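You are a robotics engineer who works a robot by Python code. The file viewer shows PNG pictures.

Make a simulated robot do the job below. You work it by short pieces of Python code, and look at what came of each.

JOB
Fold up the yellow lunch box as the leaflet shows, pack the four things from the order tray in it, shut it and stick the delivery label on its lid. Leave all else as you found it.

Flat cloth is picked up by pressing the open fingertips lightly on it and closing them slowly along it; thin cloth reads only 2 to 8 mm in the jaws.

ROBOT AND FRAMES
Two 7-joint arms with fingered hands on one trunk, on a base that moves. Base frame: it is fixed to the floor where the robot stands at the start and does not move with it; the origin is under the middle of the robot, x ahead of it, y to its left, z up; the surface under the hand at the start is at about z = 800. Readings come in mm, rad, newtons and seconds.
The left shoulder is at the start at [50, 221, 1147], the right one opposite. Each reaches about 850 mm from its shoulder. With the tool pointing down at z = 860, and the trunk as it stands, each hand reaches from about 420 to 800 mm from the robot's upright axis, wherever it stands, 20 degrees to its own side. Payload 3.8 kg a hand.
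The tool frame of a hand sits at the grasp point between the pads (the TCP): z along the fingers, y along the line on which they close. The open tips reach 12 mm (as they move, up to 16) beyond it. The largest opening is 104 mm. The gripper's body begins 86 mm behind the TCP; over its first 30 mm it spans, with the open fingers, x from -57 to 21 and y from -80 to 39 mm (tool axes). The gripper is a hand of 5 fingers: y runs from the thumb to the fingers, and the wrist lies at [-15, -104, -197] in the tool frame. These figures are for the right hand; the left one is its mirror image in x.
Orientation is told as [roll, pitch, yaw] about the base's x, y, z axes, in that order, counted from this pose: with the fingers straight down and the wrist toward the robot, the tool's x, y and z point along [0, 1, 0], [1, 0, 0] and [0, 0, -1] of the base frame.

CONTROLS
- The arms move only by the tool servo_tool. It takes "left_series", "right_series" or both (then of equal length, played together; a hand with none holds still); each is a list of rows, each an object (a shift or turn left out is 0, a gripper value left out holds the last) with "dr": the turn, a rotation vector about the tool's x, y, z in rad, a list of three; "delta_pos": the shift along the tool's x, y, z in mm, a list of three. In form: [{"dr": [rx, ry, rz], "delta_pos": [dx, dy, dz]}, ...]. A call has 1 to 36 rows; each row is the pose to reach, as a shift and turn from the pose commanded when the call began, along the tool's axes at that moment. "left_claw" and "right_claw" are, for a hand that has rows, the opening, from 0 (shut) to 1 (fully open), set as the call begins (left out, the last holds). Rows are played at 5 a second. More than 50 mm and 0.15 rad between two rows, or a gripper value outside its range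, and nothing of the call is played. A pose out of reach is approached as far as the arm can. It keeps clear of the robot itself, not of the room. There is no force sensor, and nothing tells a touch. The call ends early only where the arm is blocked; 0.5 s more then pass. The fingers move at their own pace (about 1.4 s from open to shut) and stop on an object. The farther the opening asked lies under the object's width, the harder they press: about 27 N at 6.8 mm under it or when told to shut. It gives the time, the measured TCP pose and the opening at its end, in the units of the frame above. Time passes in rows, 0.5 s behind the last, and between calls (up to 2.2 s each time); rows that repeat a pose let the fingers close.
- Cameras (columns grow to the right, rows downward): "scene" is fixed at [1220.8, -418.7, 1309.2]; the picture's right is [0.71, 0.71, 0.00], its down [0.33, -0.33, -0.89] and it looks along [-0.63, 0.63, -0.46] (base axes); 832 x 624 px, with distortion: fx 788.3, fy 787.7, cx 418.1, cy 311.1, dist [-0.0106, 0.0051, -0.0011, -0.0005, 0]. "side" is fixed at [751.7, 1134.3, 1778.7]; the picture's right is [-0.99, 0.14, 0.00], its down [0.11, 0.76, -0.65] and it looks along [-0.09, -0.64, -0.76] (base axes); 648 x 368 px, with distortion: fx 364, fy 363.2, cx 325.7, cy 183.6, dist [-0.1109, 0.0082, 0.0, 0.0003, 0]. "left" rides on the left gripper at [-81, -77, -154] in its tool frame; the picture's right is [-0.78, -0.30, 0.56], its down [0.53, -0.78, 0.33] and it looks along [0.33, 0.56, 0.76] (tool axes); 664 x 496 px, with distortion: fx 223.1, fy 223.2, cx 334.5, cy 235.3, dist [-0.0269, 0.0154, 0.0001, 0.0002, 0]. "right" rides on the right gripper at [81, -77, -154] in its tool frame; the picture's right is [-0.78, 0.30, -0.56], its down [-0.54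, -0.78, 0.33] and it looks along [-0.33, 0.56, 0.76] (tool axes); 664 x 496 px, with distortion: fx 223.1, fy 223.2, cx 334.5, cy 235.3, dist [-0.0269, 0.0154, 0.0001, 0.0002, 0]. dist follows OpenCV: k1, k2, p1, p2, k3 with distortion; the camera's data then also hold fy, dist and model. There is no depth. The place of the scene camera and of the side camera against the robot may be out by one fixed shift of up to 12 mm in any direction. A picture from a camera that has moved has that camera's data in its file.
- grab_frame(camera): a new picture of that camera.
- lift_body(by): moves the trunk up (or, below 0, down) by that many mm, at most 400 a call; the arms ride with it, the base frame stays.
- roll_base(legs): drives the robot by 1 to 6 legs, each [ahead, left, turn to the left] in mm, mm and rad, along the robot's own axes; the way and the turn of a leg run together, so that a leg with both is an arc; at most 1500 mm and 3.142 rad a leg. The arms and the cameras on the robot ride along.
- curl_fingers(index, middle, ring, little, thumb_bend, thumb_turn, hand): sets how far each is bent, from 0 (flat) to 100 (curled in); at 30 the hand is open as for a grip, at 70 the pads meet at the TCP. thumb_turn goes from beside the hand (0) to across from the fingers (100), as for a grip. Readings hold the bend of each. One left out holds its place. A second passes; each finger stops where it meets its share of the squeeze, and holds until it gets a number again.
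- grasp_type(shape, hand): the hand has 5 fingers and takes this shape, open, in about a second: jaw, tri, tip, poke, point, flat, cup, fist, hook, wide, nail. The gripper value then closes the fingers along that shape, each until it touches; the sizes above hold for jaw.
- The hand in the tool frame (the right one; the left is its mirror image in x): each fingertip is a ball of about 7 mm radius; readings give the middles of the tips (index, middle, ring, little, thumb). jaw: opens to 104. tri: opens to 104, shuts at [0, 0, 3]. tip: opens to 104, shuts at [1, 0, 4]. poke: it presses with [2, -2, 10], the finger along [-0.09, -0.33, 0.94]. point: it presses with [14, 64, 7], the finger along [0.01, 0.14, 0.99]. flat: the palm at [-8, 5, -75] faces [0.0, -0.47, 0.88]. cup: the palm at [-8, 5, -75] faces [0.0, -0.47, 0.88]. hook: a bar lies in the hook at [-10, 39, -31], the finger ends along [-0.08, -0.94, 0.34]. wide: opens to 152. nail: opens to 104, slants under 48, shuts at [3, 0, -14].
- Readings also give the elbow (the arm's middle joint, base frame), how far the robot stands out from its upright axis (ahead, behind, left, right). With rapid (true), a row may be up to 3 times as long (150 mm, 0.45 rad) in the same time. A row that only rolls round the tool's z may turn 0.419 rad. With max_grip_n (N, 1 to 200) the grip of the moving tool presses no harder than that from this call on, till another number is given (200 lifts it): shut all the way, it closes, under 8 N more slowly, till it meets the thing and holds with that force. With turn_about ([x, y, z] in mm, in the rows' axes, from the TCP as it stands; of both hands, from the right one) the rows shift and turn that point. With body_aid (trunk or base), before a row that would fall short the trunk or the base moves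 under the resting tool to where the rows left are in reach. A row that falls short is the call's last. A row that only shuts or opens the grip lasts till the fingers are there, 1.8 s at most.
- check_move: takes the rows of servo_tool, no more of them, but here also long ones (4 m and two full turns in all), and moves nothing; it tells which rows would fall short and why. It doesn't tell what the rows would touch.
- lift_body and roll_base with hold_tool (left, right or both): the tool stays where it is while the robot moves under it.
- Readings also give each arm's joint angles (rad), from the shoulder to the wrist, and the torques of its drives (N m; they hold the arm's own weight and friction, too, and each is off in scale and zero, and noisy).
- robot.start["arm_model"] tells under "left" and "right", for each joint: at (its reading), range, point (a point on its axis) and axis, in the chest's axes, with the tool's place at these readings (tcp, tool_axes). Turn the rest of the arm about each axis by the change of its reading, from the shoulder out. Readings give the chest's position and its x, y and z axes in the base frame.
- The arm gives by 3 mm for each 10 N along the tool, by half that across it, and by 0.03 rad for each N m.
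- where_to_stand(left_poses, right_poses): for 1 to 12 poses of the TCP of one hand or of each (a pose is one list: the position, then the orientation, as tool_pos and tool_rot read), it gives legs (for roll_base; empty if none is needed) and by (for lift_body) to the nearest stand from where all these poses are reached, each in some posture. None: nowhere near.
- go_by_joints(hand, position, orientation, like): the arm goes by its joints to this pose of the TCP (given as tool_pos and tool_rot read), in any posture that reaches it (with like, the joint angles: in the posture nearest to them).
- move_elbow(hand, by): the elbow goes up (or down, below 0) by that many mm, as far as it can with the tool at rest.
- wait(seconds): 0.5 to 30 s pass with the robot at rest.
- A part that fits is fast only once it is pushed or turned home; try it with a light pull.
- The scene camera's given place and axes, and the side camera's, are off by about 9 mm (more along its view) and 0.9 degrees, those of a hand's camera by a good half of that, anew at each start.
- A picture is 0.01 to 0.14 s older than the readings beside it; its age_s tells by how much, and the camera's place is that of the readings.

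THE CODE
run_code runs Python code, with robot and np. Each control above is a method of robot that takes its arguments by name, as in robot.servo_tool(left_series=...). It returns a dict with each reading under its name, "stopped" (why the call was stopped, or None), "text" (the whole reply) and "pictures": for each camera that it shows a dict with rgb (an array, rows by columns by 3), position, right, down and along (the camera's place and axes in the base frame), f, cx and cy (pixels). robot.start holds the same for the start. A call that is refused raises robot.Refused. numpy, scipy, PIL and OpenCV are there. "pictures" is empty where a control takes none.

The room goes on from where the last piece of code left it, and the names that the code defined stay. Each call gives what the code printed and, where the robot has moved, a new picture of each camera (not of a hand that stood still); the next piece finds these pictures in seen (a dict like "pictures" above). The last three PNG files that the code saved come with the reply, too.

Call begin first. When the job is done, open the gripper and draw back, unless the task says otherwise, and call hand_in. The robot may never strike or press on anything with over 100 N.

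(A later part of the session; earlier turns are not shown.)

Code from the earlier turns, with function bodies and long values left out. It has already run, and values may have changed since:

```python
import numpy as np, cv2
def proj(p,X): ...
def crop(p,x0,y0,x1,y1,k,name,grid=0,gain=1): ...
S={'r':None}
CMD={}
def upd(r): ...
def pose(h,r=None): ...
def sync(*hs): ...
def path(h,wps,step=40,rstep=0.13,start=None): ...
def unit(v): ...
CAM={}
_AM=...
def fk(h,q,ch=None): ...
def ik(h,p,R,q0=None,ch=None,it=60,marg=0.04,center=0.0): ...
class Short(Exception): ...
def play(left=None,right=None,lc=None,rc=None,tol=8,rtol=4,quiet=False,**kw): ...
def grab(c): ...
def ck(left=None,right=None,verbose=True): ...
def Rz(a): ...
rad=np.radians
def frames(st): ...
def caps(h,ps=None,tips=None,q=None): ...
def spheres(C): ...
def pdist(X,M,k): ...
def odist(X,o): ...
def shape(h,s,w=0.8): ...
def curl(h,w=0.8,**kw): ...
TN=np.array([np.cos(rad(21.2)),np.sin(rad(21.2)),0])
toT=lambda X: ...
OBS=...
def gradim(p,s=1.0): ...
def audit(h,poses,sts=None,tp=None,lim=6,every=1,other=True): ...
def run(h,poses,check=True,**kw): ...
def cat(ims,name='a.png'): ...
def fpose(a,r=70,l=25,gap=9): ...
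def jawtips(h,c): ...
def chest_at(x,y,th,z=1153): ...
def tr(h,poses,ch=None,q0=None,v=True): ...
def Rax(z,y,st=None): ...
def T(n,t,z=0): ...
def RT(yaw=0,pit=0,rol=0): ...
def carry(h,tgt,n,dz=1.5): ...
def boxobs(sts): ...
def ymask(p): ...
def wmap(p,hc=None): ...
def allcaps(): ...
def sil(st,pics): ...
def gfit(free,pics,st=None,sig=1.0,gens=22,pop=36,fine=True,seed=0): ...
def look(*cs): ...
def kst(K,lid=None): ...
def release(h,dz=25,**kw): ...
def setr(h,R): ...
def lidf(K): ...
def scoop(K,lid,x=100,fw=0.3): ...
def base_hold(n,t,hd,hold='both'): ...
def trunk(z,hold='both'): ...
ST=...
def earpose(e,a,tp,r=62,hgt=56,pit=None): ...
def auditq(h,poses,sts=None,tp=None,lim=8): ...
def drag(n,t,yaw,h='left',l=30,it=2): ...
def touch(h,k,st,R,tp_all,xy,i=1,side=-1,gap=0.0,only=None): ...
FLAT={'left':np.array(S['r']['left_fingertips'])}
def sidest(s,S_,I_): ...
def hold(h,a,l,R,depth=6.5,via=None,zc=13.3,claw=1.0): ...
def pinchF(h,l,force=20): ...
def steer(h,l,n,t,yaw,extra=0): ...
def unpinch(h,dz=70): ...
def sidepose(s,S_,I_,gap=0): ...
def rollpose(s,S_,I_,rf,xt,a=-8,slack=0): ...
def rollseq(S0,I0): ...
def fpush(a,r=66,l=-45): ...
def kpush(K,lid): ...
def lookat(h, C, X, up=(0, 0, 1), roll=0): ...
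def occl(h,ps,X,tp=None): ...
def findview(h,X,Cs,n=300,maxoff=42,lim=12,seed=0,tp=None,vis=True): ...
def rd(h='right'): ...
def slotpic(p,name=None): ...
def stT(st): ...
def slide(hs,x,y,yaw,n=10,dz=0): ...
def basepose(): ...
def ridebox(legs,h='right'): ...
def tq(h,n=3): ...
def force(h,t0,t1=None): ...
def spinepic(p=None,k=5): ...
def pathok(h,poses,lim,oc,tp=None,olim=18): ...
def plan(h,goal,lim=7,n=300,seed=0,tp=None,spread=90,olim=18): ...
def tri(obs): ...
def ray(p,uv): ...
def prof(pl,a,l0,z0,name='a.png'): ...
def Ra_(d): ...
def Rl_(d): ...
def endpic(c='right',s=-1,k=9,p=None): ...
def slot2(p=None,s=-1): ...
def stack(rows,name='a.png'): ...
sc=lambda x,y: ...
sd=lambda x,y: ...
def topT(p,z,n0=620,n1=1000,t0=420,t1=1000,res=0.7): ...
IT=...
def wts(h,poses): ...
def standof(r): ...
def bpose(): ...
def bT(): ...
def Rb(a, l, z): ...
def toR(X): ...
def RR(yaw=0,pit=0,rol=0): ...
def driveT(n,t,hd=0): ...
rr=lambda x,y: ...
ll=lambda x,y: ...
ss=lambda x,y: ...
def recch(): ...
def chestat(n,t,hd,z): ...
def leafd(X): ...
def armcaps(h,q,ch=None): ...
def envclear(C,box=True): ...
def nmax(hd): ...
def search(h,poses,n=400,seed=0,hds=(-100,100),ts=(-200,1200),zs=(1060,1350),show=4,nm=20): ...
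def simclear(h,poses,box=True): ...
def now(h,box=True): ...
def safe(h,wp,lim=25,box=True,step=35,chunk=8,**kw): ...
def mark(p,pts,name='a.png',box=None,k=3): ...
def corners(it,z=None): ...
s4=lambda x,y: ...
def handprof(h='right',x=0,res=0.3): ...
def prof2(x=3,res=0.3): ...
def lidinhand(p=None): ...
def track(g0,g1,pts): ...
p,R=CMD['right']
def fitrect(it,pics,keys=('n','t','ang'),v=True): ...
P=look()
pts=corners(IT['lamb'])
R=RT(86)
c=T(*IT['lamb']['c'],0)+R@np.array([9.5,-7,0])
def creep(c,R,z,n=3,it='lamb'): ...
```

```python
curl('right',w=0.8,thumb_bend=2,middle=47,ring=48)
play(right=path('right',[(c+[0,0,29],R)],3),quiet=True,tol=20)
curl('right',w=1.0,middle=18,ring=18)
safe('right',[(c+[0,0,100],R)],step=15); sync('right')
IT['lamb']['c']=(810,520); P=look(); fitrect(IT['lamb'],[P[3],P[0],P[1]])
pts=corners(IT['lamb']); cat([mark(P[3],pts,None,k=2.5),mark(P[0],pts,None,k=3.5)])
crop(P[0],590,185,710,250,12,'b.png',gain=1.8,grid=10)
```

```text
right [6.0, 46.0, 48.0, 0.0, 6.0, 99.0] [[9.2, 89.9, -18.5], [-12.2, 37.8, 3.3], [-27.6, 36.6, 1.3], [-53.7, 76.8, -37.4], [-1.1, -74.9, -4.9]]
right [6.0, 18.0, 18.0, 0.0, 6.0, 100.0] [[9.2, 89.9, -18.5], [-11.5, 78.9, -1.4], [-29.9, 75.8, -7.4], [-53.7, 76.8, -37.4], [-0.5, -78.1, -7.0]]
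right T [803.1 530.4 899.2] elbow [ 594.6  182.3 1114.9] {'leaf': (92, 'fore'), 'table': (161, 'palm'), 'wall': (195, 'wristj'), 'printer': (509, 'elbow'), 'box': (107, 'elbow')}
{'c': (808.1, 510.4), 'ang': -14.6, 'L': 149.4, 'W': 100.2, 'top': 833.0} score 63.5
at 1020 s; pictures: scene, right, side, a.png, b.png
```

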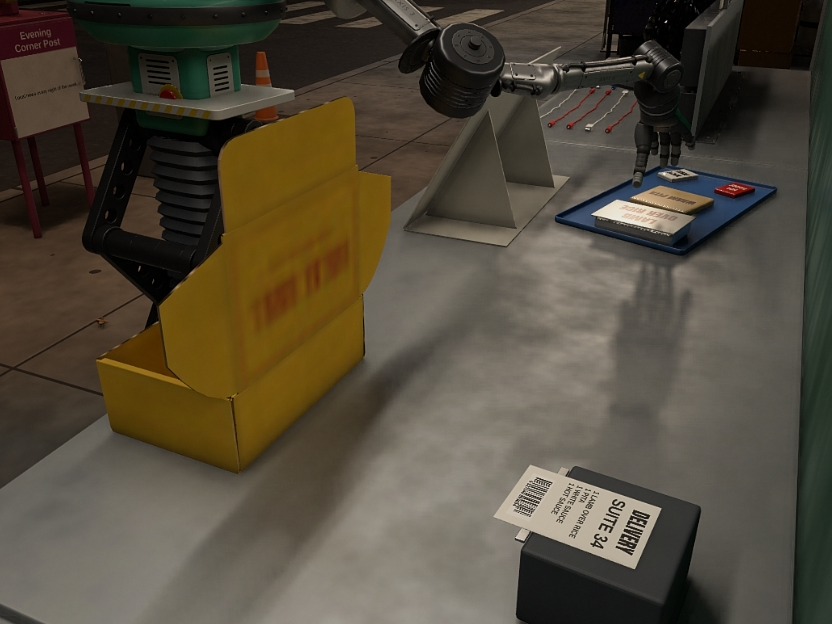

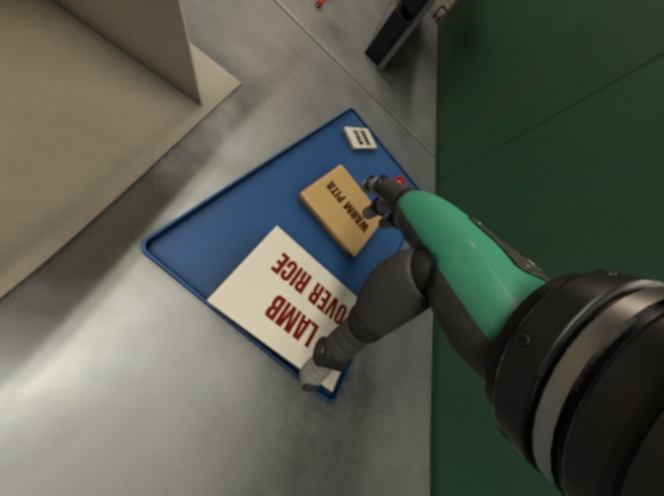

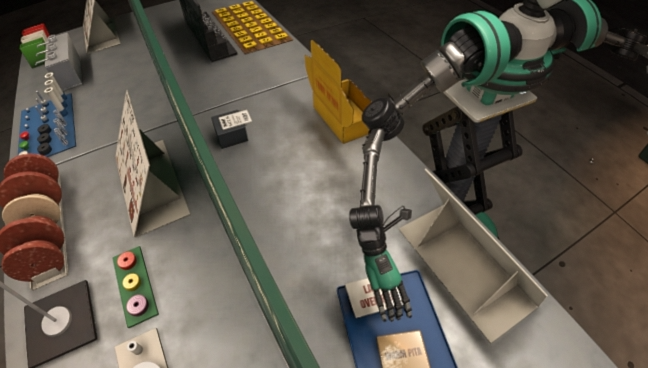

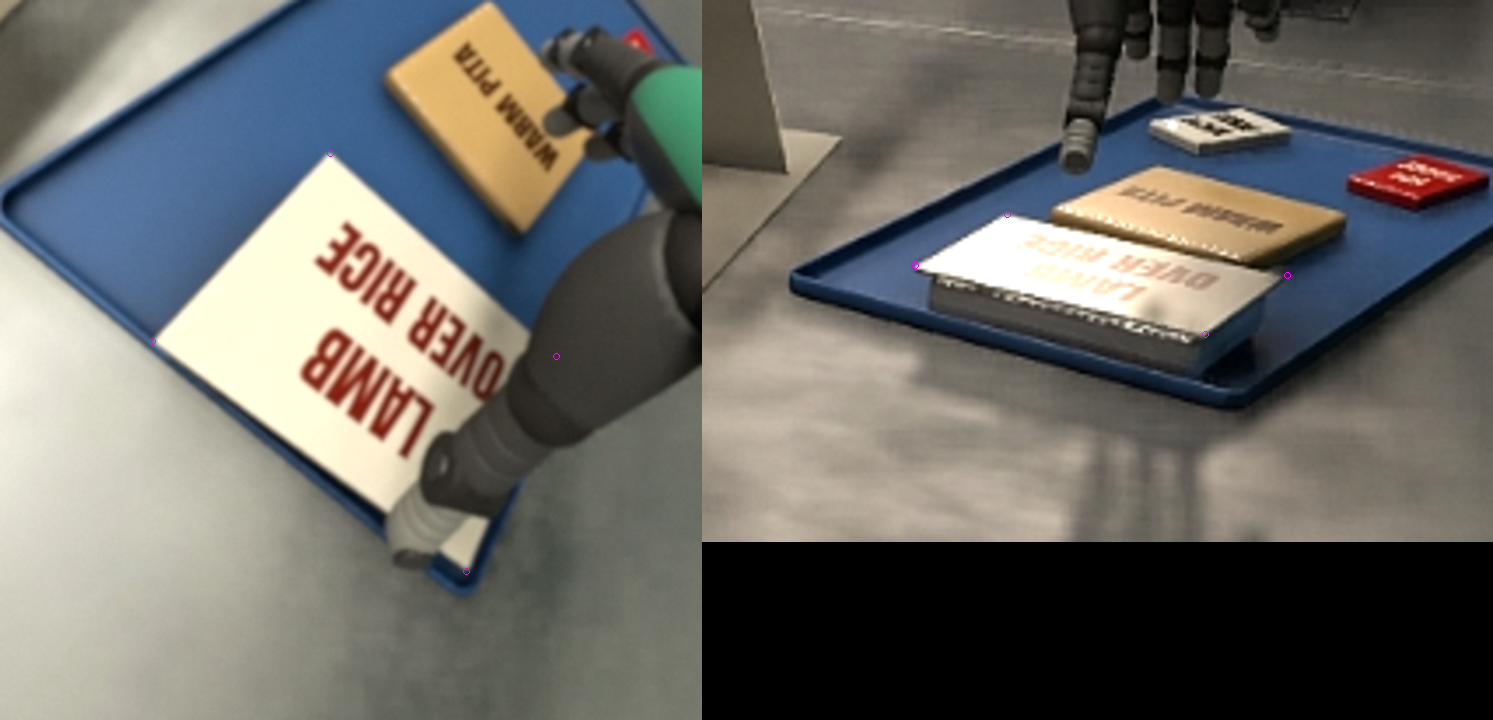

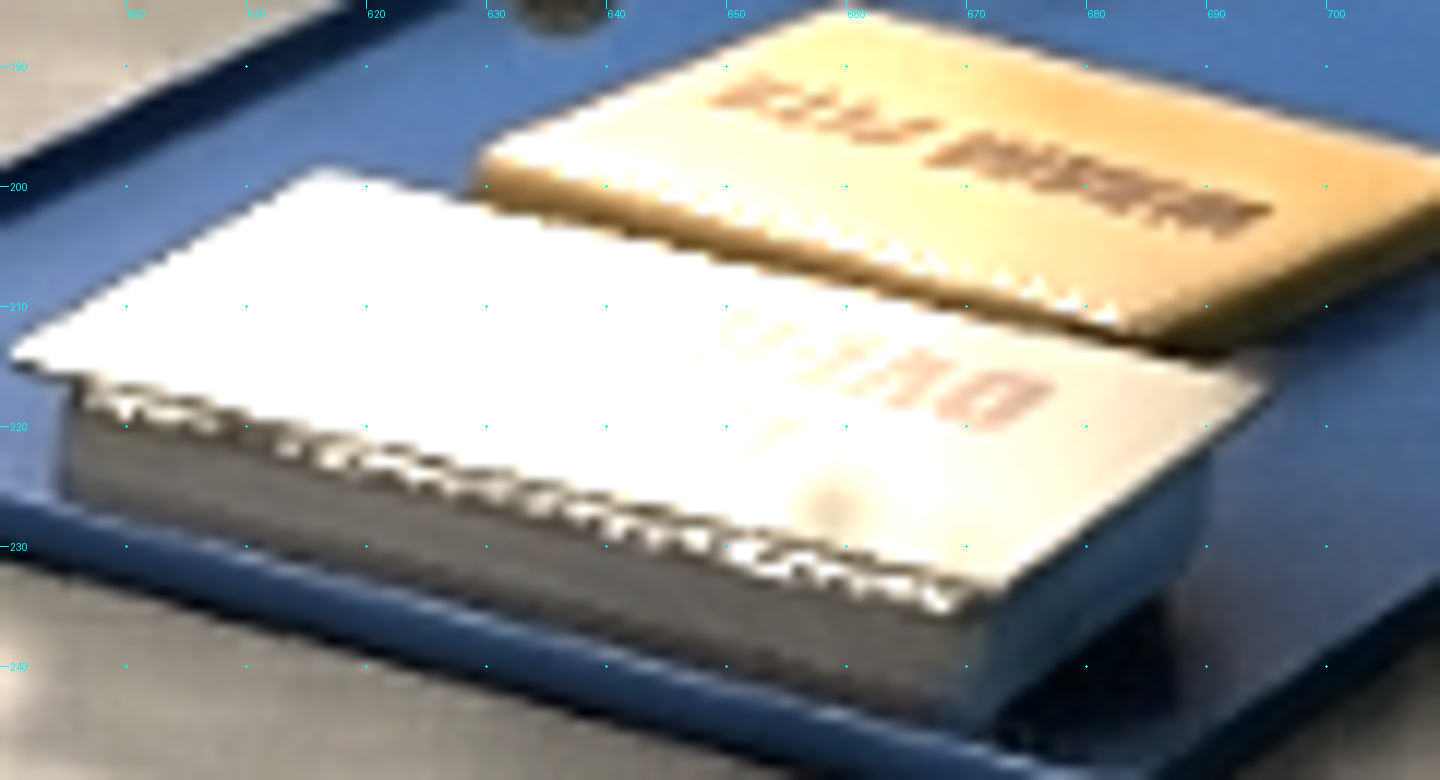

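```python
shape('right','wide'); play(right=[CMD['right']]*3,rc=0.84,quiet=True)
R=RT(75.4); c=T(*IT['lamb']['c'],0)+R@np.array([5,-3,0])
c2=c-150*R[:,1]
hop=[(c+[0,0,31],R),(c+[0,0,42],R)]+[(c+(c2-c)*f+[0,0,44],R) for f in (0.12,0.34,0.6,0.85,1.0)]+[(c2+[0,0,z],R) for z in (36,28,22,20)]
print(simclear('right',[(c+[0,0,50],R)]+hop))
safe('right',[(c+[0,0,50],R)]); safe('right',[(c+[0,0,20],R)],step=8)
tA=np.array(S['r']['right_joint torques'])
play(right=[CMD['right']]*6,rc=0.0,max_grip_n=14,tol=15); print(S['r']['right_fingertips'],S['r']['right_bend'])
cat([crop(grab('right'),200,150,440,390,2.5,None,gain=1.3),crop(grab('scene'),560,140,740,280,4,None,gain=1.4)])
```

```text
(np.float64(0.0), {'leaf': (59, 'cam'), 'table': (82, 'palm'), 'wall': (199, 'little3'), 'printer': (477, 'elbow'), 'box': (5, 'elbow')})
right T [801.6 510.6 849.8] elbow [ 574.7  157.9 1096.1] {'leaf': (84, 'fore'), 'table': (112, 'palm'), 'wall': (200, 'little3'), 'printer': (495, 'elbow'), 'box': (86, 'elbow')}
right T [802.9 509.9 819.7] elbow [ 571.8  171.3 1088.7] {'leaf': (76, 'fore'), 'table': (82, 'palm'), 'wall': (199, 'little3'), 'printer': (503, 'elbow'), 'box': (97, 'elbow')}
right at [564.9 766.2 821.5] err [0.7 1.7 1.5] rot [ 0.1 -0.2  0. ] gap 97.0 t 1027.9
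[[5.6, 59.9, 1.6], [-11.5, 53.6, 4.5], [-26.5, 54.0, 0.8], [-42.0, 51.4, -17.1], [0.2, -56.8, 2.5]] [31.0, 35.0, 34.0, 35.0, 33.0, 97.0]
at 1028 s; pictures: scene, right, side, a.png
```

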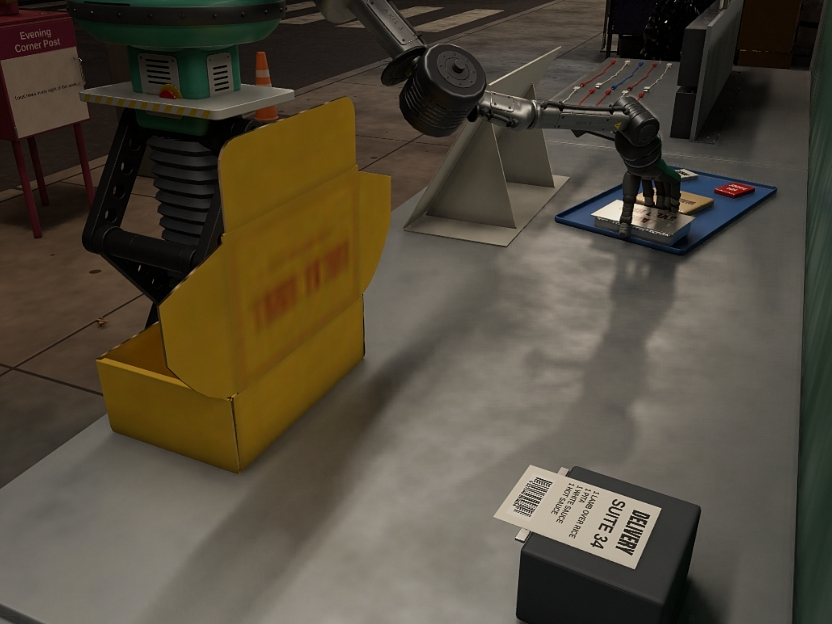

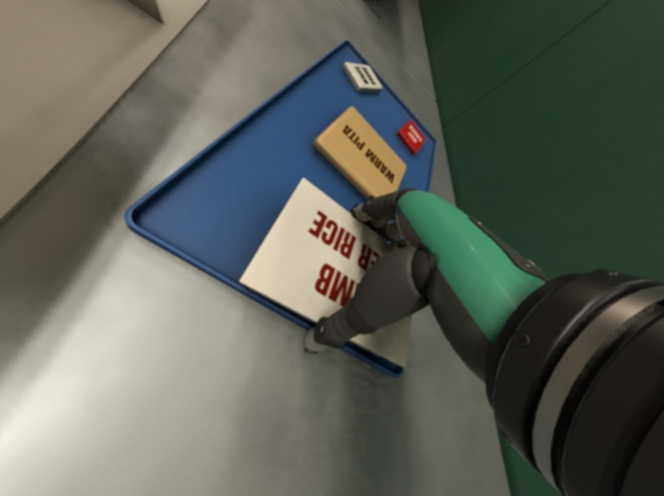

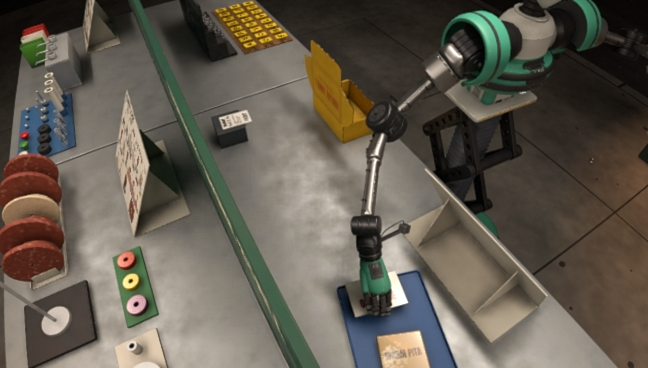

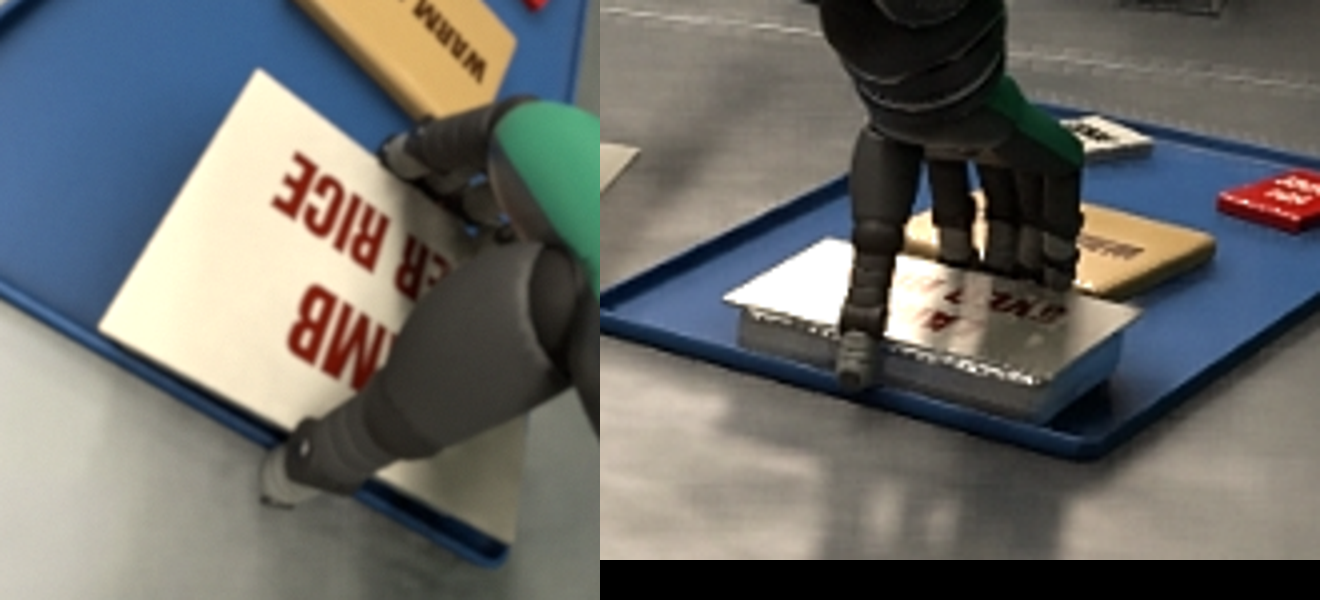

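```python
c0=CMD['right']
upd(robot.move_elbow(hand='right',by=110)); now('right'); print(toT(pose('right')[0])-toT(c0[0]))
def simfree(h,poses):
    q=np.array(S['r'][h+'_joint angles']); out={}
    for ps in poses:
        q,e,er=ik(h,*ps,q)
        for k,v in envclear(armcaps(h,q)+caps(h,ps)).items():
            if k not in out or v[0]<out[k][0]: out[k]=v
    return out
print(simclear('right',hop),simfree('right',hop))
```

```text
right T [802.4 511.2 822.8] elbow [ 631.8  178.6 1202.1] {'leaf': (82, 'cam'), 'table': (85, 'palm'), 'wall': (205, 'little3'), 'printer': (532, 'elbow'), 'box': (125, 'elbow')}
[-0.1  2.5  2.8]
(np.float64(0.0), {'leaf': (59, 'cam'), 'table': (82, 'palm'), 'wall': (204, 'little3'), 'printer': (459, 'elbow'), 'box': (-10, 'elbow')}) {'leaf': (59, 'cam'), 'table': (82, 'palm'), 'wall': (204, 'little3'), 'printer': (457, 'elbow'), 'box': (-17, 'elbow')}
at 1029 s; pictures: scene, side
```

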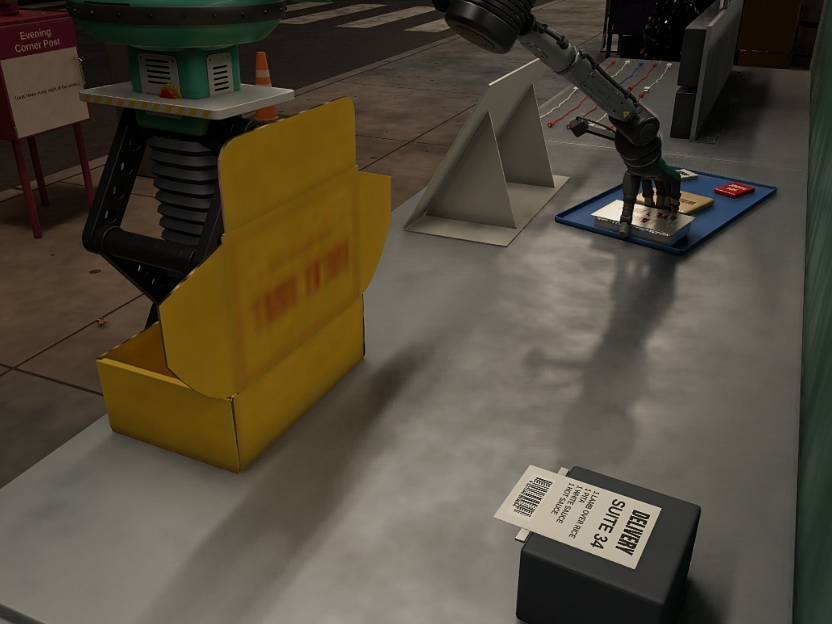

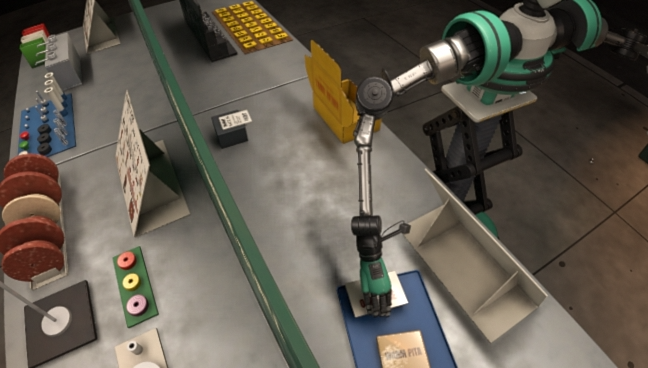

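```python
def envclear(C,box=True):
    X,Rr,N=spheres(C); out={}
    for k,d in (('leaf',leafd(X)),('table',odist(X,OBS['table'])),('wall',odist(X,OBS['wall'])),('printer',odist(X,OBS['printer']))):
        d=d-Rr
        if k=='table': d=np.where([n[-1] in '123' and n!='shoulder2' for n in N],999,d)
        i=d.argmin(); out[k]=(round(float(d[i])),N[i])
    if box:
        M=frames(ST); d=np.min([pdist(X,M[k],k) for k in ('F','K','SL','SR','lid','T','DL','DR')],0)-Rr; i=d.argmin(); out['box']=(round(float(d[i])),N[i])
    return out
a,b=simclear('right',hop)[1],simfree('right',hop); print(a,b)
if min(a['box'][0],b['box'][0])>30 and ck(right=hop):
    p0,g0=lidinhand(); ctr=np.mean(corners(IT['lamb']),0); tp=[proj(p0,ctr+R@np.array(d)) for d in ([30,-20,0],[40,20,0],[15,15,0])]
    play(right=hop,tol=15); now('right'); p1,g1=lidinhand(); print(track(g0,g1,tp).round(1),S['r']['right_fingertips'])
    cat([crop(p1,200,150,440,390,2.5,None,gain=1.3),crop(grab('scene'),520,140,740,300,3.6,None,gain=1.4)])
```

```text
{'leaf': (59, 'cam'), 'table': (82, 'palm'), 'wall': (204, 'little3'), 'printer': (459, 'elbow'), 'box': (46, 'elbow')} {'leaf': (59, 'cam'), 'table': (82, 'palm'), 'wall': (204, 'little3'), 'printer': (457, 'elbow'), 'box': (67, 'elbow')}
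right at [580.7 623.7 841.1] err [-0.8  8.2 21.1] rot [-2.  -0.7 -0.3] gap 87.9 t 1031.9
Traceback (most recent call last):
  File "code161", line 13, in <module>
    play(right=hop,tol=15); now('right'); p1,g1=lidinhand(); print(track(g0,g1,tp).round(1),S['r']['right_fingertips'])
    ~~~~^^^^^^^^^^^^^^^^^^
Short: fell short / stopped; CMD resynced
at 1032 s; pictures: scene, right, left, side
```

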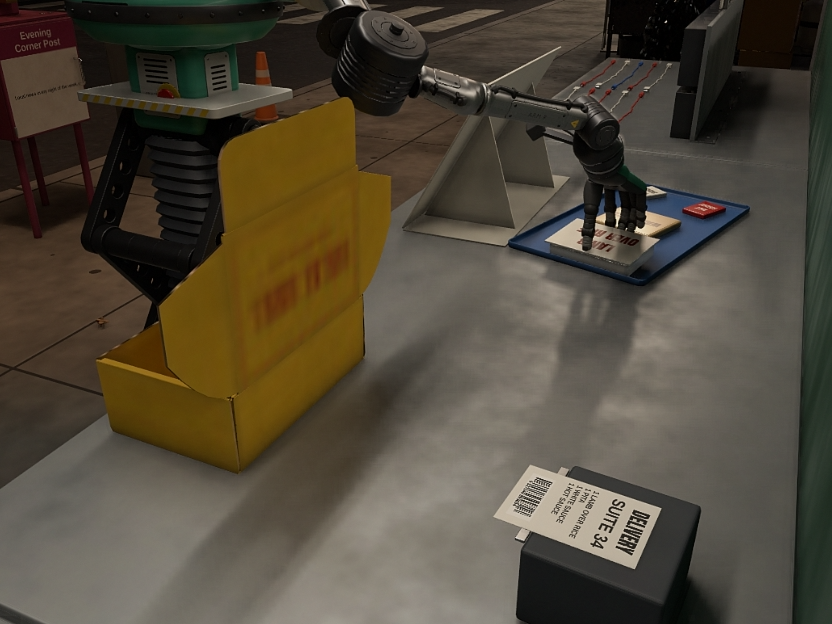

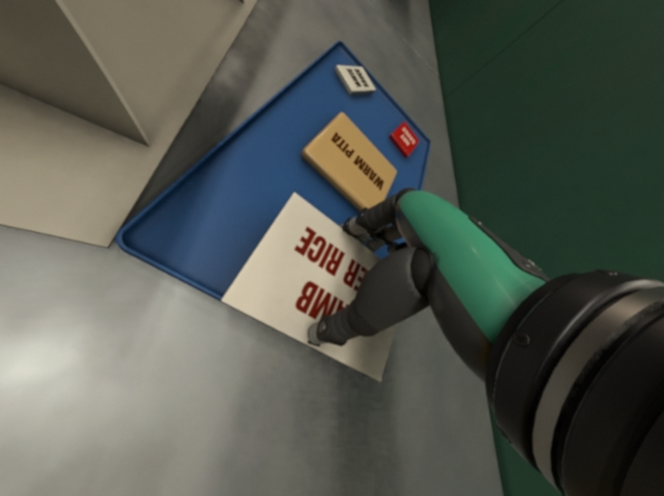

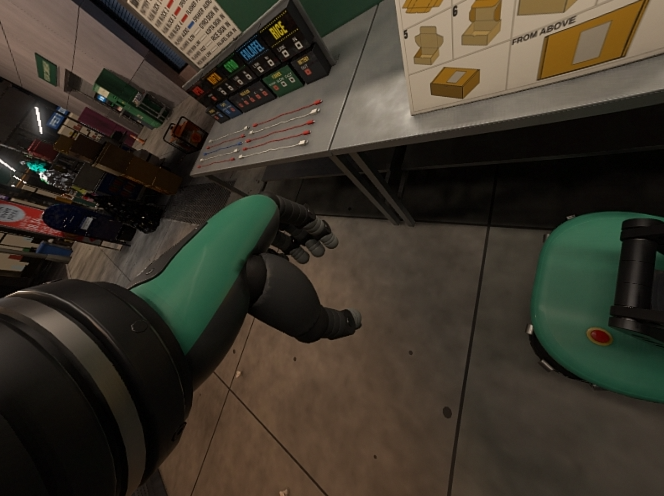

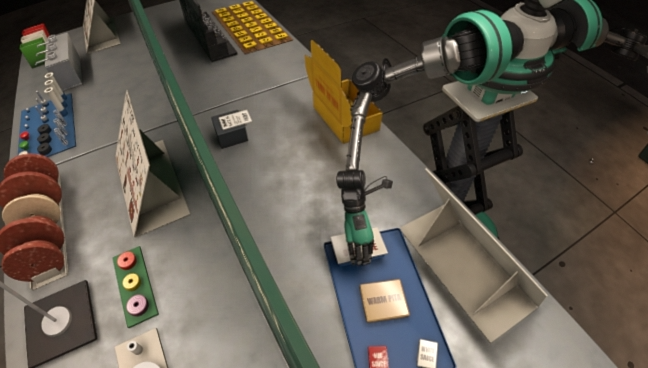

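```python
CMD['right']=hop[-1]
_play0=play
def play(left=None,right=None,**kw):
    # keep the true commanded pose when only contact made the error
    try: return _play0(left=left,right=right,**kw)
    except Short:
        r=S['r']
        if not r['stopped'] and r['text'].startswith('t: '):
            for h,s in (('left',left),('right',right)):
                if s and max(len(left or []),len(right or []))<=36: CMD[h]=s[-1]
            print('(CMD kept)')
        raise
play(right=[(c2+5*R[:,1]+[0,0,z],R) for z in (28,35,39)],tol=30,quiet=True); now('right')
curl('right',w=0.8,thumb_bend=2)
play(right=path('right',[(c2+5*R[:,1]+[0,0,29],R)],4),quiet=True,tol=30)
curl('right',w=1.0,index=18,middle=18,ring=18,little=10)
play(right=path('right',[(c2+5*R[:,1]+[0,0,110],R)],15),tol=30); sync('right'); now('right')
P=look(); cat([topT(P[3],812,n0=560,n1=1000,t0=230,t1=850,res=0.8),topT(P[1],812,n0=560,n1=1000,t0=230,t1=850,res=0.8)])
for a in [((507,246),(400,229))]: pass
crop(P[0],390,170,770,300,4,'b.png',grid=20,gain=1.4)
```

```text
right T [766.5 370.  845.8] elbow [ 540.3   37.7 1139.1] {'leaf': (61, 'cam'), 'table': (107, 'palm'), 'wall': (241, 'palm'), 'printer': (452, 'elbow'), 'box': (61, 'elbow')}
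right [37.0, 42.0, 42.0, 42.0, 10.0, 99.0] [[5.1, 46.8, 6.2], [-10.9, 43.1, 4.2], [-27.6, 45.0, -0.5], [-42.4, 46.0, -12.7], [-3.8, -68.9, -1.8]]
right [28.0, 18.0, 18.0, 22.0, 8.0, 98.0] [[6.9, 59.8, 2.2], [-11.2, 79.5, -0.4], [-28.3, 75.6, -6.6], [-46.6, 62.0, -22.4], [-3.3, -75.0, -5.7]]
right at [580.4 621.2 909.9] err [-0.5  0.7 -0.1] rot [ 0.2 -0.   0.1] gap 121.1 t 1039.7
right T [765.8 369.3 909.9] elbow [ 523.9   32.4 1123.4] {'leaf': (69, 'cam'), 'table': (172, 'palm'), 'wall': (234, 'little3'), 'printer': (453, 'elbow'), 'box': (55, 'elbow')}
at 1040 s; pictures: scene, right, left, side, a.png, b.png
```

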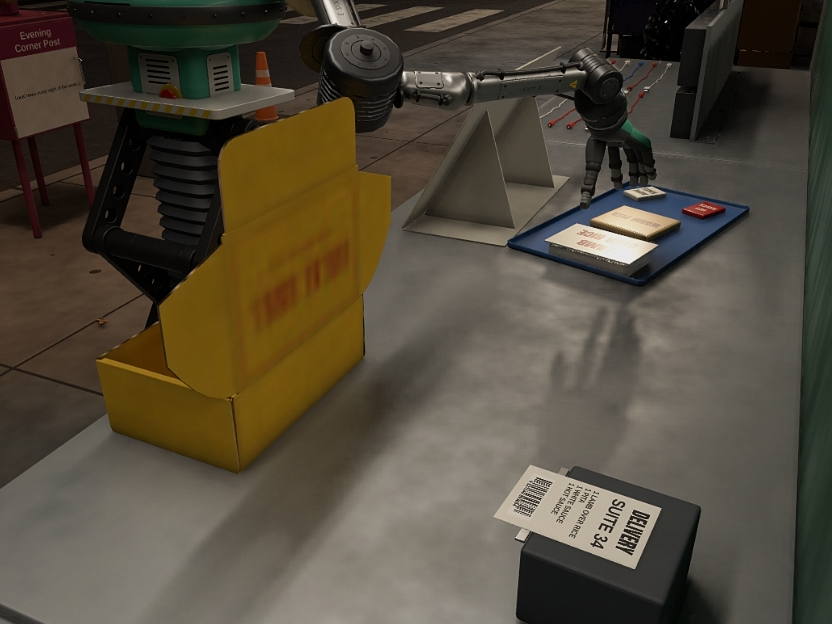

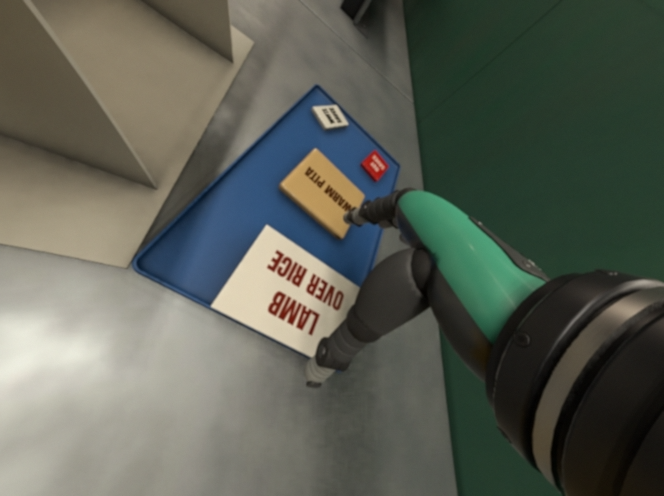

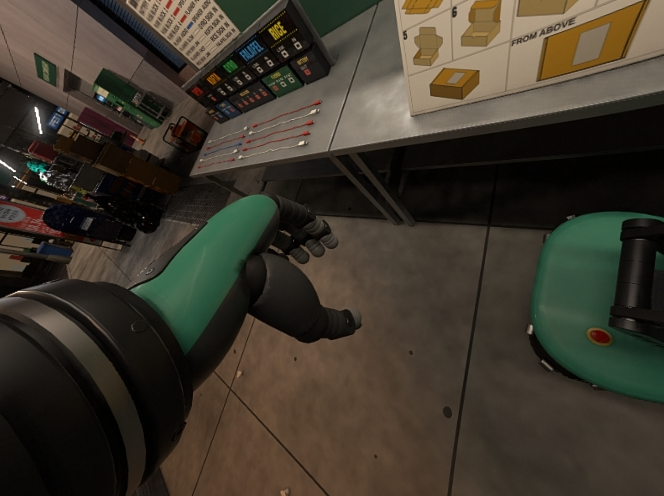

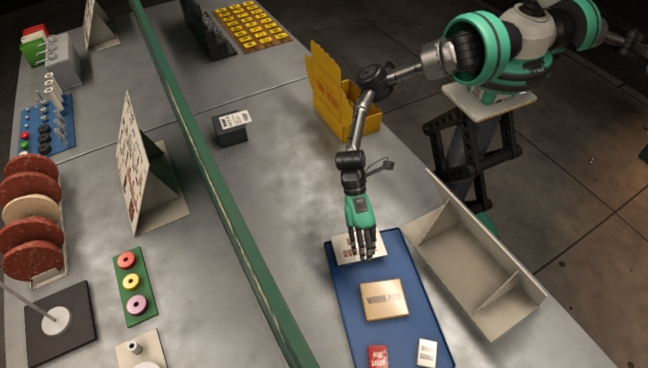

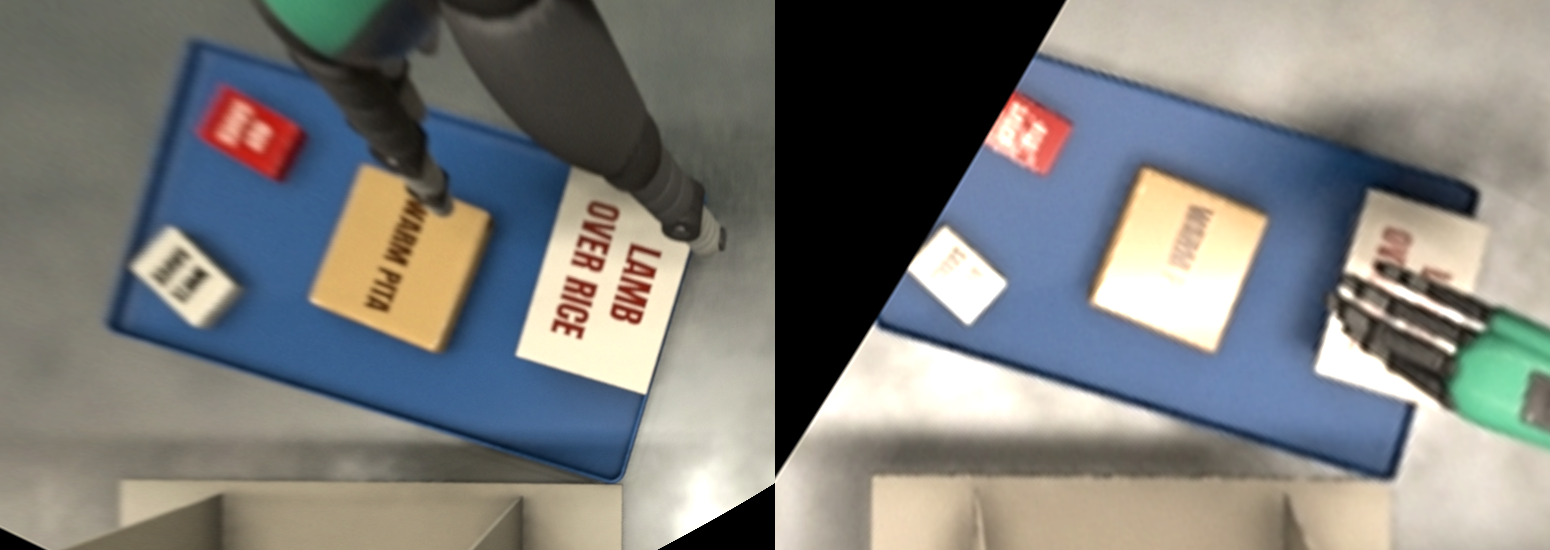

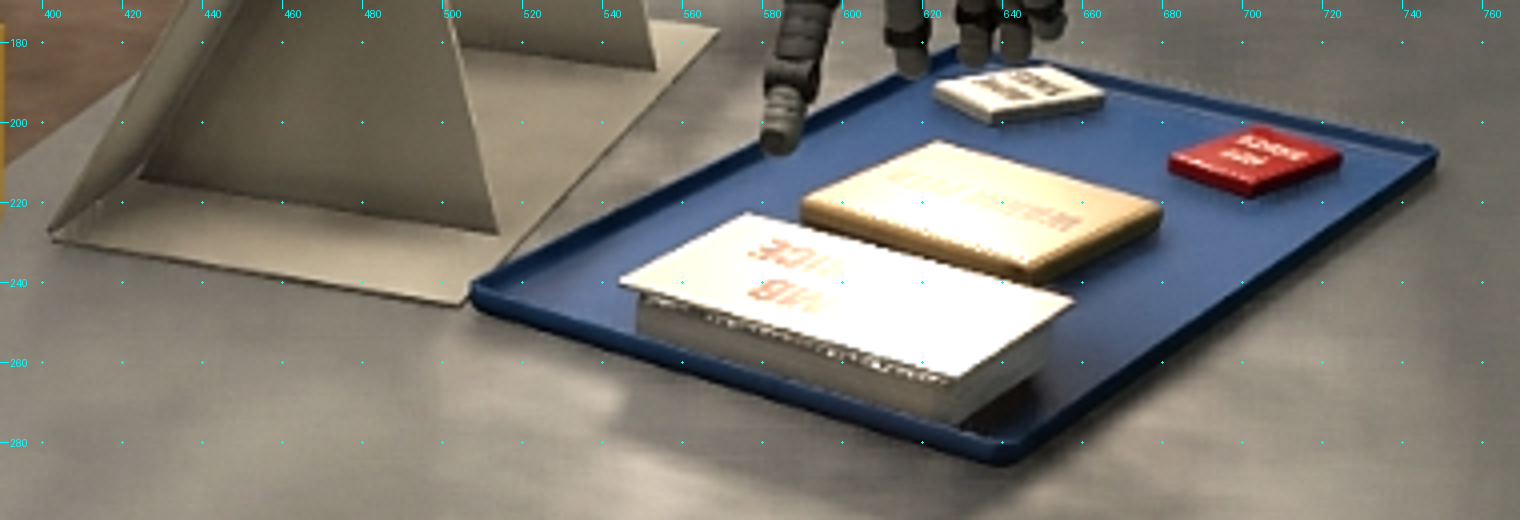

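```python
TRAY0=np.array([[652.9,506.2],[888.1,431.8],[1014.4,835.4],[782.7,903.6]])
IT['lamb'].update(c=(770,362),ang=-15); fitrect(IT['lamb'],[P[3],P[0],P[1]])
IT['pita'].update(c=(795,528),ang=-22,top=817,L=114,W=100); fitrect(IT['pita'],[P[3],P[0],P[1]],keys=('n','t','ang','L','W','top'))
print(FLAT)
dF=unit([0,np.sin(rad(50)),np.cos(rad(50))]); nF=unit([0,np.cos(rad(50)),-np.sin(rad(50))])
for h in FLAT: print(h,(np.array(FLAT[h])@np.array([[1,0,0],dF,nF]).T).round(1).tolist())
def vpose(h,E,u,lam=20,tau=25,depth=13,ex=0):
    # E: point on the rim's lower edge, u: horizontal inward; middle tip 'depth' under the rim
    z=np.array([0,0,1.]); e=np.cross(u,z)*(1 if h=='right' else -1)
    N=np.cos(rad(lam))*u+np.sin(rad(lam))*z; D=np.sin(rad(lam))*u-np.cos(rad(lam))*z; F=np.cos(rad(tau))*D+np.sin(rad(tau))*e
    R=np.array([np.cross(N,F),N,F]).T@np.array([np.cross(nF,dF),nF,dF])
    tp=np.array(FLAT[h]); tipc=E-7.2*N+D*((depth-7.2*np.sin(rad(lam)))/np.cos(rad(lam)))+e*ex
    return tipc-R@tp[1],R
def dishposes(c,ang,zr,half,gap=0,**kw):
    # ang: direction (deg from TN) of the gripped edges
    e=Rz(rad(ang))@TN; u=np.cross([0,0,1.],e); C=np.array([c[0],c[1],zr])
    return {'right':vpose('right',C-u*(half+gap),u,**kw),'left':vpose('left',C+u*(half+gap),-u,**kw)}
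it=IT['lamb']; D0=dishposes(T(*it['c']),it['ang'],831,50,ex=12)
for h in D0: print(h,toT(D0[h][0]),[toT(D0[h][0]+D0[h][1]@t).round().tolist() for t in np.array(FLAT[h])],'wrist',toT(D0[h][0]+D0[h][1]@np.array([0,-104,-197])))
```

```text
{'c': (768.4, 358.1), 'ang': -16.6, 'L': 149.4, 'W': 100.2, 'top': 833.0} score 70.7
{'c': (792.9, 527.9), 'ang': -21.9, 'L': 117.4, 'W': 106.9, 'top': 815.4} score 75.9
{'left': array([[-12.1,  96.2, -23.5],
       [ 11. , 106.4, -18.7],
       [ 33.6,  97.7, -24.1],
       [ 55.5,  75.7, -37.6],
       [-40.7,  57. , -46.7]]), 'right': array([[ 12.1,  96.3, -24. ],
       [-11.5, 106.1, -19.6],
       [-32.3,  96.9, -24.1],
       [-54.6,  74.7, -35.9],
       [ 40.9,  57.2, -47.4]])}
left [[-12.1, 58.6, 79.8], [11.0, 69.5, 82.7], [33.6, 59.4, 81.3], [55.5, 33.8, 77.5], [-40.7, 13.6, 72.4]]
right [[12.1, 58.3, 80.3], [-11.5, 68.7, 83.2], [-32.3, 58.7, 80.7], [-54.6, 34.1, 75.5], [40.9, 13.3, 73.1]]
right [699.  221.5 843.5] [[739.0, 309.0, 816.0], [765.0, 304.0, 818.0], [776.0, 292.0, 834.0], [781.0, 274.0, 862.0], [691.0, 306.0, 841.0]] wrist [ 619.8  260.8 1047.9]
left [785.2 510.2 844.5] [[771.0, 415.0, 817.0], [795.0, 405.0, 818.0], [813.0, 408.0, 835.0], [826.0, 420.0, 864.0], [733.0, 444.0, 842.0]] wrist [ 697.4  520.7 1049. ]
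at 1040 s; pictures: none, as the robot has not moved
```

```python
for tau in (0,10,18,25):
    D=dishposes(T(*it['c']),it['ang'],831,50,ex=12,tau=tau)
    print(tau,{h:{k:v for k,v in envclear(caps(h,D[h],FLAT[h])).items() if v[0]<70} for h in D})
def search2(Ds,n=150,seed=0,hds=(-30,30),ts=(-100,400),zs=(1060,1300),ns=None,show=5,box=True):
    rng=np.random.default_rng(seed); res=[]; k=0
    for _ in range(n*80):
        hd=rng.uniform(*hds); nn=rng.uniform(*ns) if ns else nmax(hd)-rng.uniform(0,30); t=rng.uniform(*ts); z=rng.uniform(*zs); ch=chestat(nn,t,hd,z)
        ok=True
        for h in Ds[0]:
            p,R=Ds[0][h]; d=np.linalg.norm(p+R@np.array([0,-104,-197.])-(ch[0]+ch[1]@_AM[h]['pt'][1])); ok&=330<d<605
        if not ok: continue
        k+=1
        if k>n: break
        m=999;Mm=9;QQ={}
        for h in Ds[0]:
            W,M,Q=tr(h,[D[h] for D in Ds],ch,v=False)
            if W>1: m=-999;break
            cl=[envclear(armcaps(h,q,ch),box) for q in Q]; m=min(m,min(v[0] for c in cl for v in c.values())); Mm=min(Mm,M); QQ[h]=Q[0]
        if m<-900: continue
        res.append((min(m,70)+120*min(Mm,0.4),round(nn),round(t),round(hd),round(z),m,round(float(Mm),2),QQ))
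    res.sort(key=lambda r:-r[0])
    for r in res[:show]: print(round(r[0]),r[1:7],{h:q.round(1).tolist() for h,q in r[7].items()})
    return res
for tau in (10,22):
    D=dishposes(T(*it['c']),it['ang'],831,50,ex=12,tau=tau); Du={h:(D[h][0]+[0,0,50],D[h][1]) for h in D}
    print(tau); r2=search2([D,Du],n=150)
```

```text
0 {'right': {}, 'left': {}}
10 {'right': {}, 'left': {}}
18 {'right': {'leaf': (52, 'cam')}, 'left': {'leaf': (44, 'cam')}}
25 {'right': {'leaf': (38, 'cam')}, 'left': {'leaf': (18, 'cam')}}
10
35 (116, 328, -6, 1187, -13, 0.52) {'right': [1.3, 0.1, -1.2, 0.9, 1.0, -1.4, -0.6], 'left': [1.4, 0.3, -1.1, 0.6, 1.2, -1.3, -1.5]}
32 (117, 382, -8, 1185, -16, 0.56) {'right': [1.3, 0.2, -1.2, 0.9, 1.1, -1.4, -0.7], 'left': [1.4, 0.3, -1.1, 0.6, 1.2, -1.3, -1.4]}
29 (107, 284, -6, 1186, -11, 0.33) {'right': [1.4, -0.1, -1.2, 0.6, 1.0, -1.3, -0.7], 'left': [1.4, 0.3, -1.0, 0.5, 1.2, -1.4, -1.6]}
28 (100, 398, -9, 1162, -20, 0.47) {'right': [1.4, 0.2, -1.2, 0.8, 1.1, -1.4, -0.8], 'left': [1.4, 0.2, -1.1, 0.5, 1.2, -1.4, -1.4]}
27 (123, 373, 0, 1153, -21, 0.42) {'right': [1.3, 0.5, -1.1, 1.3, 1.1, -1.5, -0.5], 'left': [1.5, 0.1, -1.1, 0.5, 1.2, -1.4, -1.5]}
22
45 (125, 301, -1, 1282, -3, 0.46) {'right': [1.0, 0.2, -1.3, 1.0, 0.7, -1.1, -0.3], 'left': [1.1, 0.2, -1.1, 0.5, 1.2, -1.0, -1.6]}
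43 (134, 292, 0, 1280, -5, 0.53) {'right': [1.0, 0.2, -1.2, 1.1, 0.7, -1.2, -0.3], 'left': [1.1, 0.3, -1.1, 0.6, 1.2, -1.0, -1.6]}
42 (109, 396, -11, 1281, -6, 0.46) {'right': [1.1, 0.1, -1.2, 0.7, 0.8, -1.0, -0.7], 'left': [1.1, 0.3, -1.1, 0.7, 1.1, -1.0, -1.3]}
41 (128, 309, -1, 1273, -7, 0.54) {'right': [1.0, 0.2, -1.2, 1.1, 0.7, -1.2, -0.3], 'left': [1.1, 0.3, -1.1, 0.6, 1.1, -1.0, -1.5]}
37 (121, 267, -2, 1263, -11, 0.48) {'right': [1.1, 0.1, -1.3, 0.9, 0.7, -1.2, -0.3], 'left': [1.1, 0.4, -1.0, 0.6, 1.2, -1.0, -1.6]}
at 1040 s; pictures: none, as the robot has not moved
```

```python
for cc,an in (((775,190),-10),((760,130),-8)):
    D=dishposes(T(*cc),an,831,50,ex=12,tau=22); Du={h:(D[h][0]+[0,0,60],D[h][1]) for h in D}
    print(cc,{h:{k:v for k,v in envclear(caps(h,D[h],FLAT[h])).items() if v[0]<70} for h in D}); r2=search2([D,Du],n=120,show=3,ts=(-50,400))
for yw in (74,):
    print(yw); R=RT(yw); rs=search('right',[(T(770,362,25),R),(T(772,280,25),R),(T(775,190,25),R)],n=200,hds=(10,100),ts=(-200,400),zs=(1150,1380))
```

```text
(775, 190) {'right': {}, 'left': {'leaf': (18, 'cam')}}
39 (115, 233, -8, 1283, -9, 0.51) {'right': [1.1, 0.1, -1.2, 0.7, 0.9, -1.0, -0.9], 'left': [1.1, 0.3, -1.1, 0.7, 1.0, -1.0, -1.1]}
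39 (107, 346, -11, 1255, -9, 0.49) {'right': [1.2, 0.2, -1.1, 0.6, 1.0, -1.0, -1.1], 'left': [1.2, 0.1, -1.2, 0.5, 1.0, -1.0, -1.0]}
37 (123, 285, -6, 1264, -11, 0.55) {'right': [1.0, 0.4, -1.1, 1.0, 0.9, -1.1, -0.8], 'left': [1.1, 0.2, -1.2, 0.7, 1.0, -1.0, -1.0]}
(760, 130) {'right': {'box': (3, 'cam')}, 'left': {'leaf': (51, 'cam')}}
41 (107, 170, -7, 1294, -7, 0.52) {'right': [1.1, 0.1, -1.2, 0.7, 0.9, -1.0, -0.9], 'left': [1.0, 0.3, -1.1, 0.8, 1.0, -1.0, -1.1]}
39 (97, 147, -6, 1272, -9, 0.53) {'right': [1.1, 0.1, -1.2, 0.7, 0.9, -1.0, -0.8], 'left': [1.1, 0.3, -1.1, 0.8, 1.0, -1.0, -1.1]}
39 (126, 203, 4, 1266, -7, 0.38) {'right': [0.9, 0.6, -1.1, 1.3, 0.8, -1.1, -0.7], 'left': [1.2, -0.0, -1.2, 0.6, 1.0, -1.0, -1.1]}
74
right 118 (131, 164, 83, 1318, 64, np.float64(0.45)) [ 1.1  1.6 -2.1  1.4  0.9  0.2  0.8]
right 118 (160, -20, 88, 1247, 64, np.float64(0.59)) [-0.4  1.5 -0.1  1.4  1.4 -0.3  0.2]
right 118 (108, 213, 72, 1239, 64, np.float64(0.62)) [-0.5  1.9 -0.6  1.5  0.9  0.3  0.9]
right 118 (80, 369, 66, 1256, 64, np.float64(0.67)) [-0.5  1.8 -0.8  1.4  0.8  0.6  0.9]
at 1040 s; pictures: none, as the robot has not moved
```

```python
for cc,an,st in (((760,130),-8,(107,170,-7,1294)),((768,358),-16.6,(125,301,-1,1282))):
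    D=dishposes(T(*cc),an,831,50,ex=12,tau=22); ch=chestat(*st)
    for h in D:
        W,M,Q=tr(h,[D[h]],ch,v=False); pts=fk(h,Q[0],ch)[2]
        print(h,envclear(armcaps(h,Q[0],ch)),'elbow',toT(pts[3]),'w5',toT(pts[5]),'cam',toT(D[h][0]+D[h][1]@CAM[h][0]))
```

```text
right {'leaf': (295, 'wristj'), 'table': (198, 'wristj'), 'wall': (353, 'wristj'), 'printer': (331, 'wristj'), 'box': (13, 'fore')} elbow [ 352.4  -91.8 1152.8] w5 [ 653.4    3.7 1059.6] cam [584.5  26.9 977. ]
left {'leaf': (-7, 'fore'), 'table': (199, 'wristj'), 'wall': (313, 'wristj'), 'printer': (543, 'wristj'), 'box': (247, 'wristj')} elbow [ 406.1  416.5 1149.5] w5 [ 692.5  280.7 1060.5] cam [618.7 277.9 979.3]
right {'leaf': (60, 'wristj'), 'table': (198, 'wristj'), 'wall': (362, 'wristj'), 'printer': (531, 'wristj'), 'box': (134, 'fore')} elbow [ 389.3   51.3 1127.7] w5 [ 643.7  249.1 1059.5] cam [579.  282.4 977. ]
left {'leaf': (-3, 'fore'), 'table': (199, 'wristj'), 'wall': (282, 'wristj'), 'printer': (757, 'wristj'), 'box': (479, 'wristj')} elbow [ 411.9  559.4 1157.2] w5 [ 723.8  517.1 1060.5] cam [650.4 525.4 979.3]
at 1040 s; pictures: none, as the robot has not moved
```

```python
def lidpose(p,pts_tool,uv):
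    pass
def trial(force_,z,off=0,lift=5,slideby=0,claw=0.8,wait=1.5):
    it=IT['lamb']; R=RT(it['ang']+90); c=T(*it['c'],0)+R@np.array([5,-off,0])
    play(right=[CMD['right']]*2,rc=claw,max_grip_n=200,quiet=True,tol=20)
    play(right=path('right',[(c+[0,0,48],R,25),(c+[0,0,z],R,8)]),quiet=True)
    play(right=[CMD['right']]*6,rc=0.0,max_grip_n=force_,quiet=True,tol=15)
    if slideby:
        c=c+slideby*R[:,1]; play(right=path('right',[(c+[0,0,z],R)],6),quiet=True,tol=15); it['c']=tuple(toT(c-R@np.array([5,-off,0]))[:2])
    z0=pose('right')[0][2]; tA=np.array(S['r']['right_joint torques']); y0=np.array(S['r']['right_fingertips'])[:,1]
    p0,g0=lidinhand(); ctr=np.mean(corners(it),0); tp=[proj(p0,ctr+R@np.array(d)) for d in ([30,-20,0],[40,20,0])]
    zl=z0-800+lift+1
    play(right=path('right',[(c+[0,0,zl],R)],2),quiet=True,tol=15); out=[]
    for i in range(2):
        p1,g1=lidinhand(); d=track(g0,g1,tp)@unit([-0.73,0.43])/0.85; out.append([round(float(d[0]+(d[0]-d[1])*0.7),1),round(float(d[1]-(d[0]-d[1])*0.7),1)])
        if i==0: upd(robot.wait(seconds=wait))
    print('F',force_,'z',z,'->',round(z0-800,1),'rose',round(pose('right')[0][2]-z0,1),'slip thumb/finger side',out,'y',y0,np.array(S['r']['right_fingertips'])[:,1],'thumb bend',S['r']['right_bend'][4],'dF',force('right',tA),'dtq',(np.array(S['r']['right_joint torques'])-tA).round(2))
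    play(right=path('right',[(c+[0,0,max(z0-800,zl-lift+min(out[-1][0],4))],R)],2),quiet=True,tol=15)
    play(right=[CMD['right']]*3,rc=claw,max_grip_n=200,quiet=True,tol=15)
    play(right=path('right',[(c+[0,0,50],R)],10),quiet=True,tol=15)
    fitrect(it,[grab('right'),grab('scene')])
shape('right','wide')
trial(20,26,slideby=30)
trial(200,26)
now('right')
```

```text
F 20 z 26 -> 25.2 rose 4.0 slip thumb/finger side [[0.7, 1.4], [0.6, 2.0]] y [ 58.3  52.9  55.5  51.7 -53.3] [ 58.3  52.9  55.5  51.7 -54.4] thumb bend 36.0 dF [-0.8 -2.5  5.7] dtq [-0.1  0.8  1.5  0.8  0.3 -0.1  0.1]
{'c': (777.6, 387.0), 'ang': -16.9, 'L': 149.4, 'W': 100.2, 'top': 833.0} score 38.5
F 200 z 26 -> 28.3 rose 4.6 slip thumb/finger side [[5.2, 0.6], [5.5, 1.1]] y [ 57.6  51.5  54.2  51.  -55.2] [ 56.5  50.3  54.3  51.  -55.2] thumb bend 33.0 dF [-0.6 -2.6  5.1] dtq [ 0.3  0.7  1.8  0.8  0.2  0.1 -0.1]
{'c': (778.6, 386.0), 'ang': -18.0, 'L': 149.4, 'W': 100.2, 'top': 833.0} score 38.5
right T [773.6 388.3 850.9] elbow [ 522.9   60.2 1102.8] {'leaf': (58, 'cam'), 'table': (113, 'palm'), 'wall': (228, 'little3'), 'printer': (457, 'elbow'), 'box': (45, 'elbow')}
at 1065 s; pictures: scene, right, side
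```

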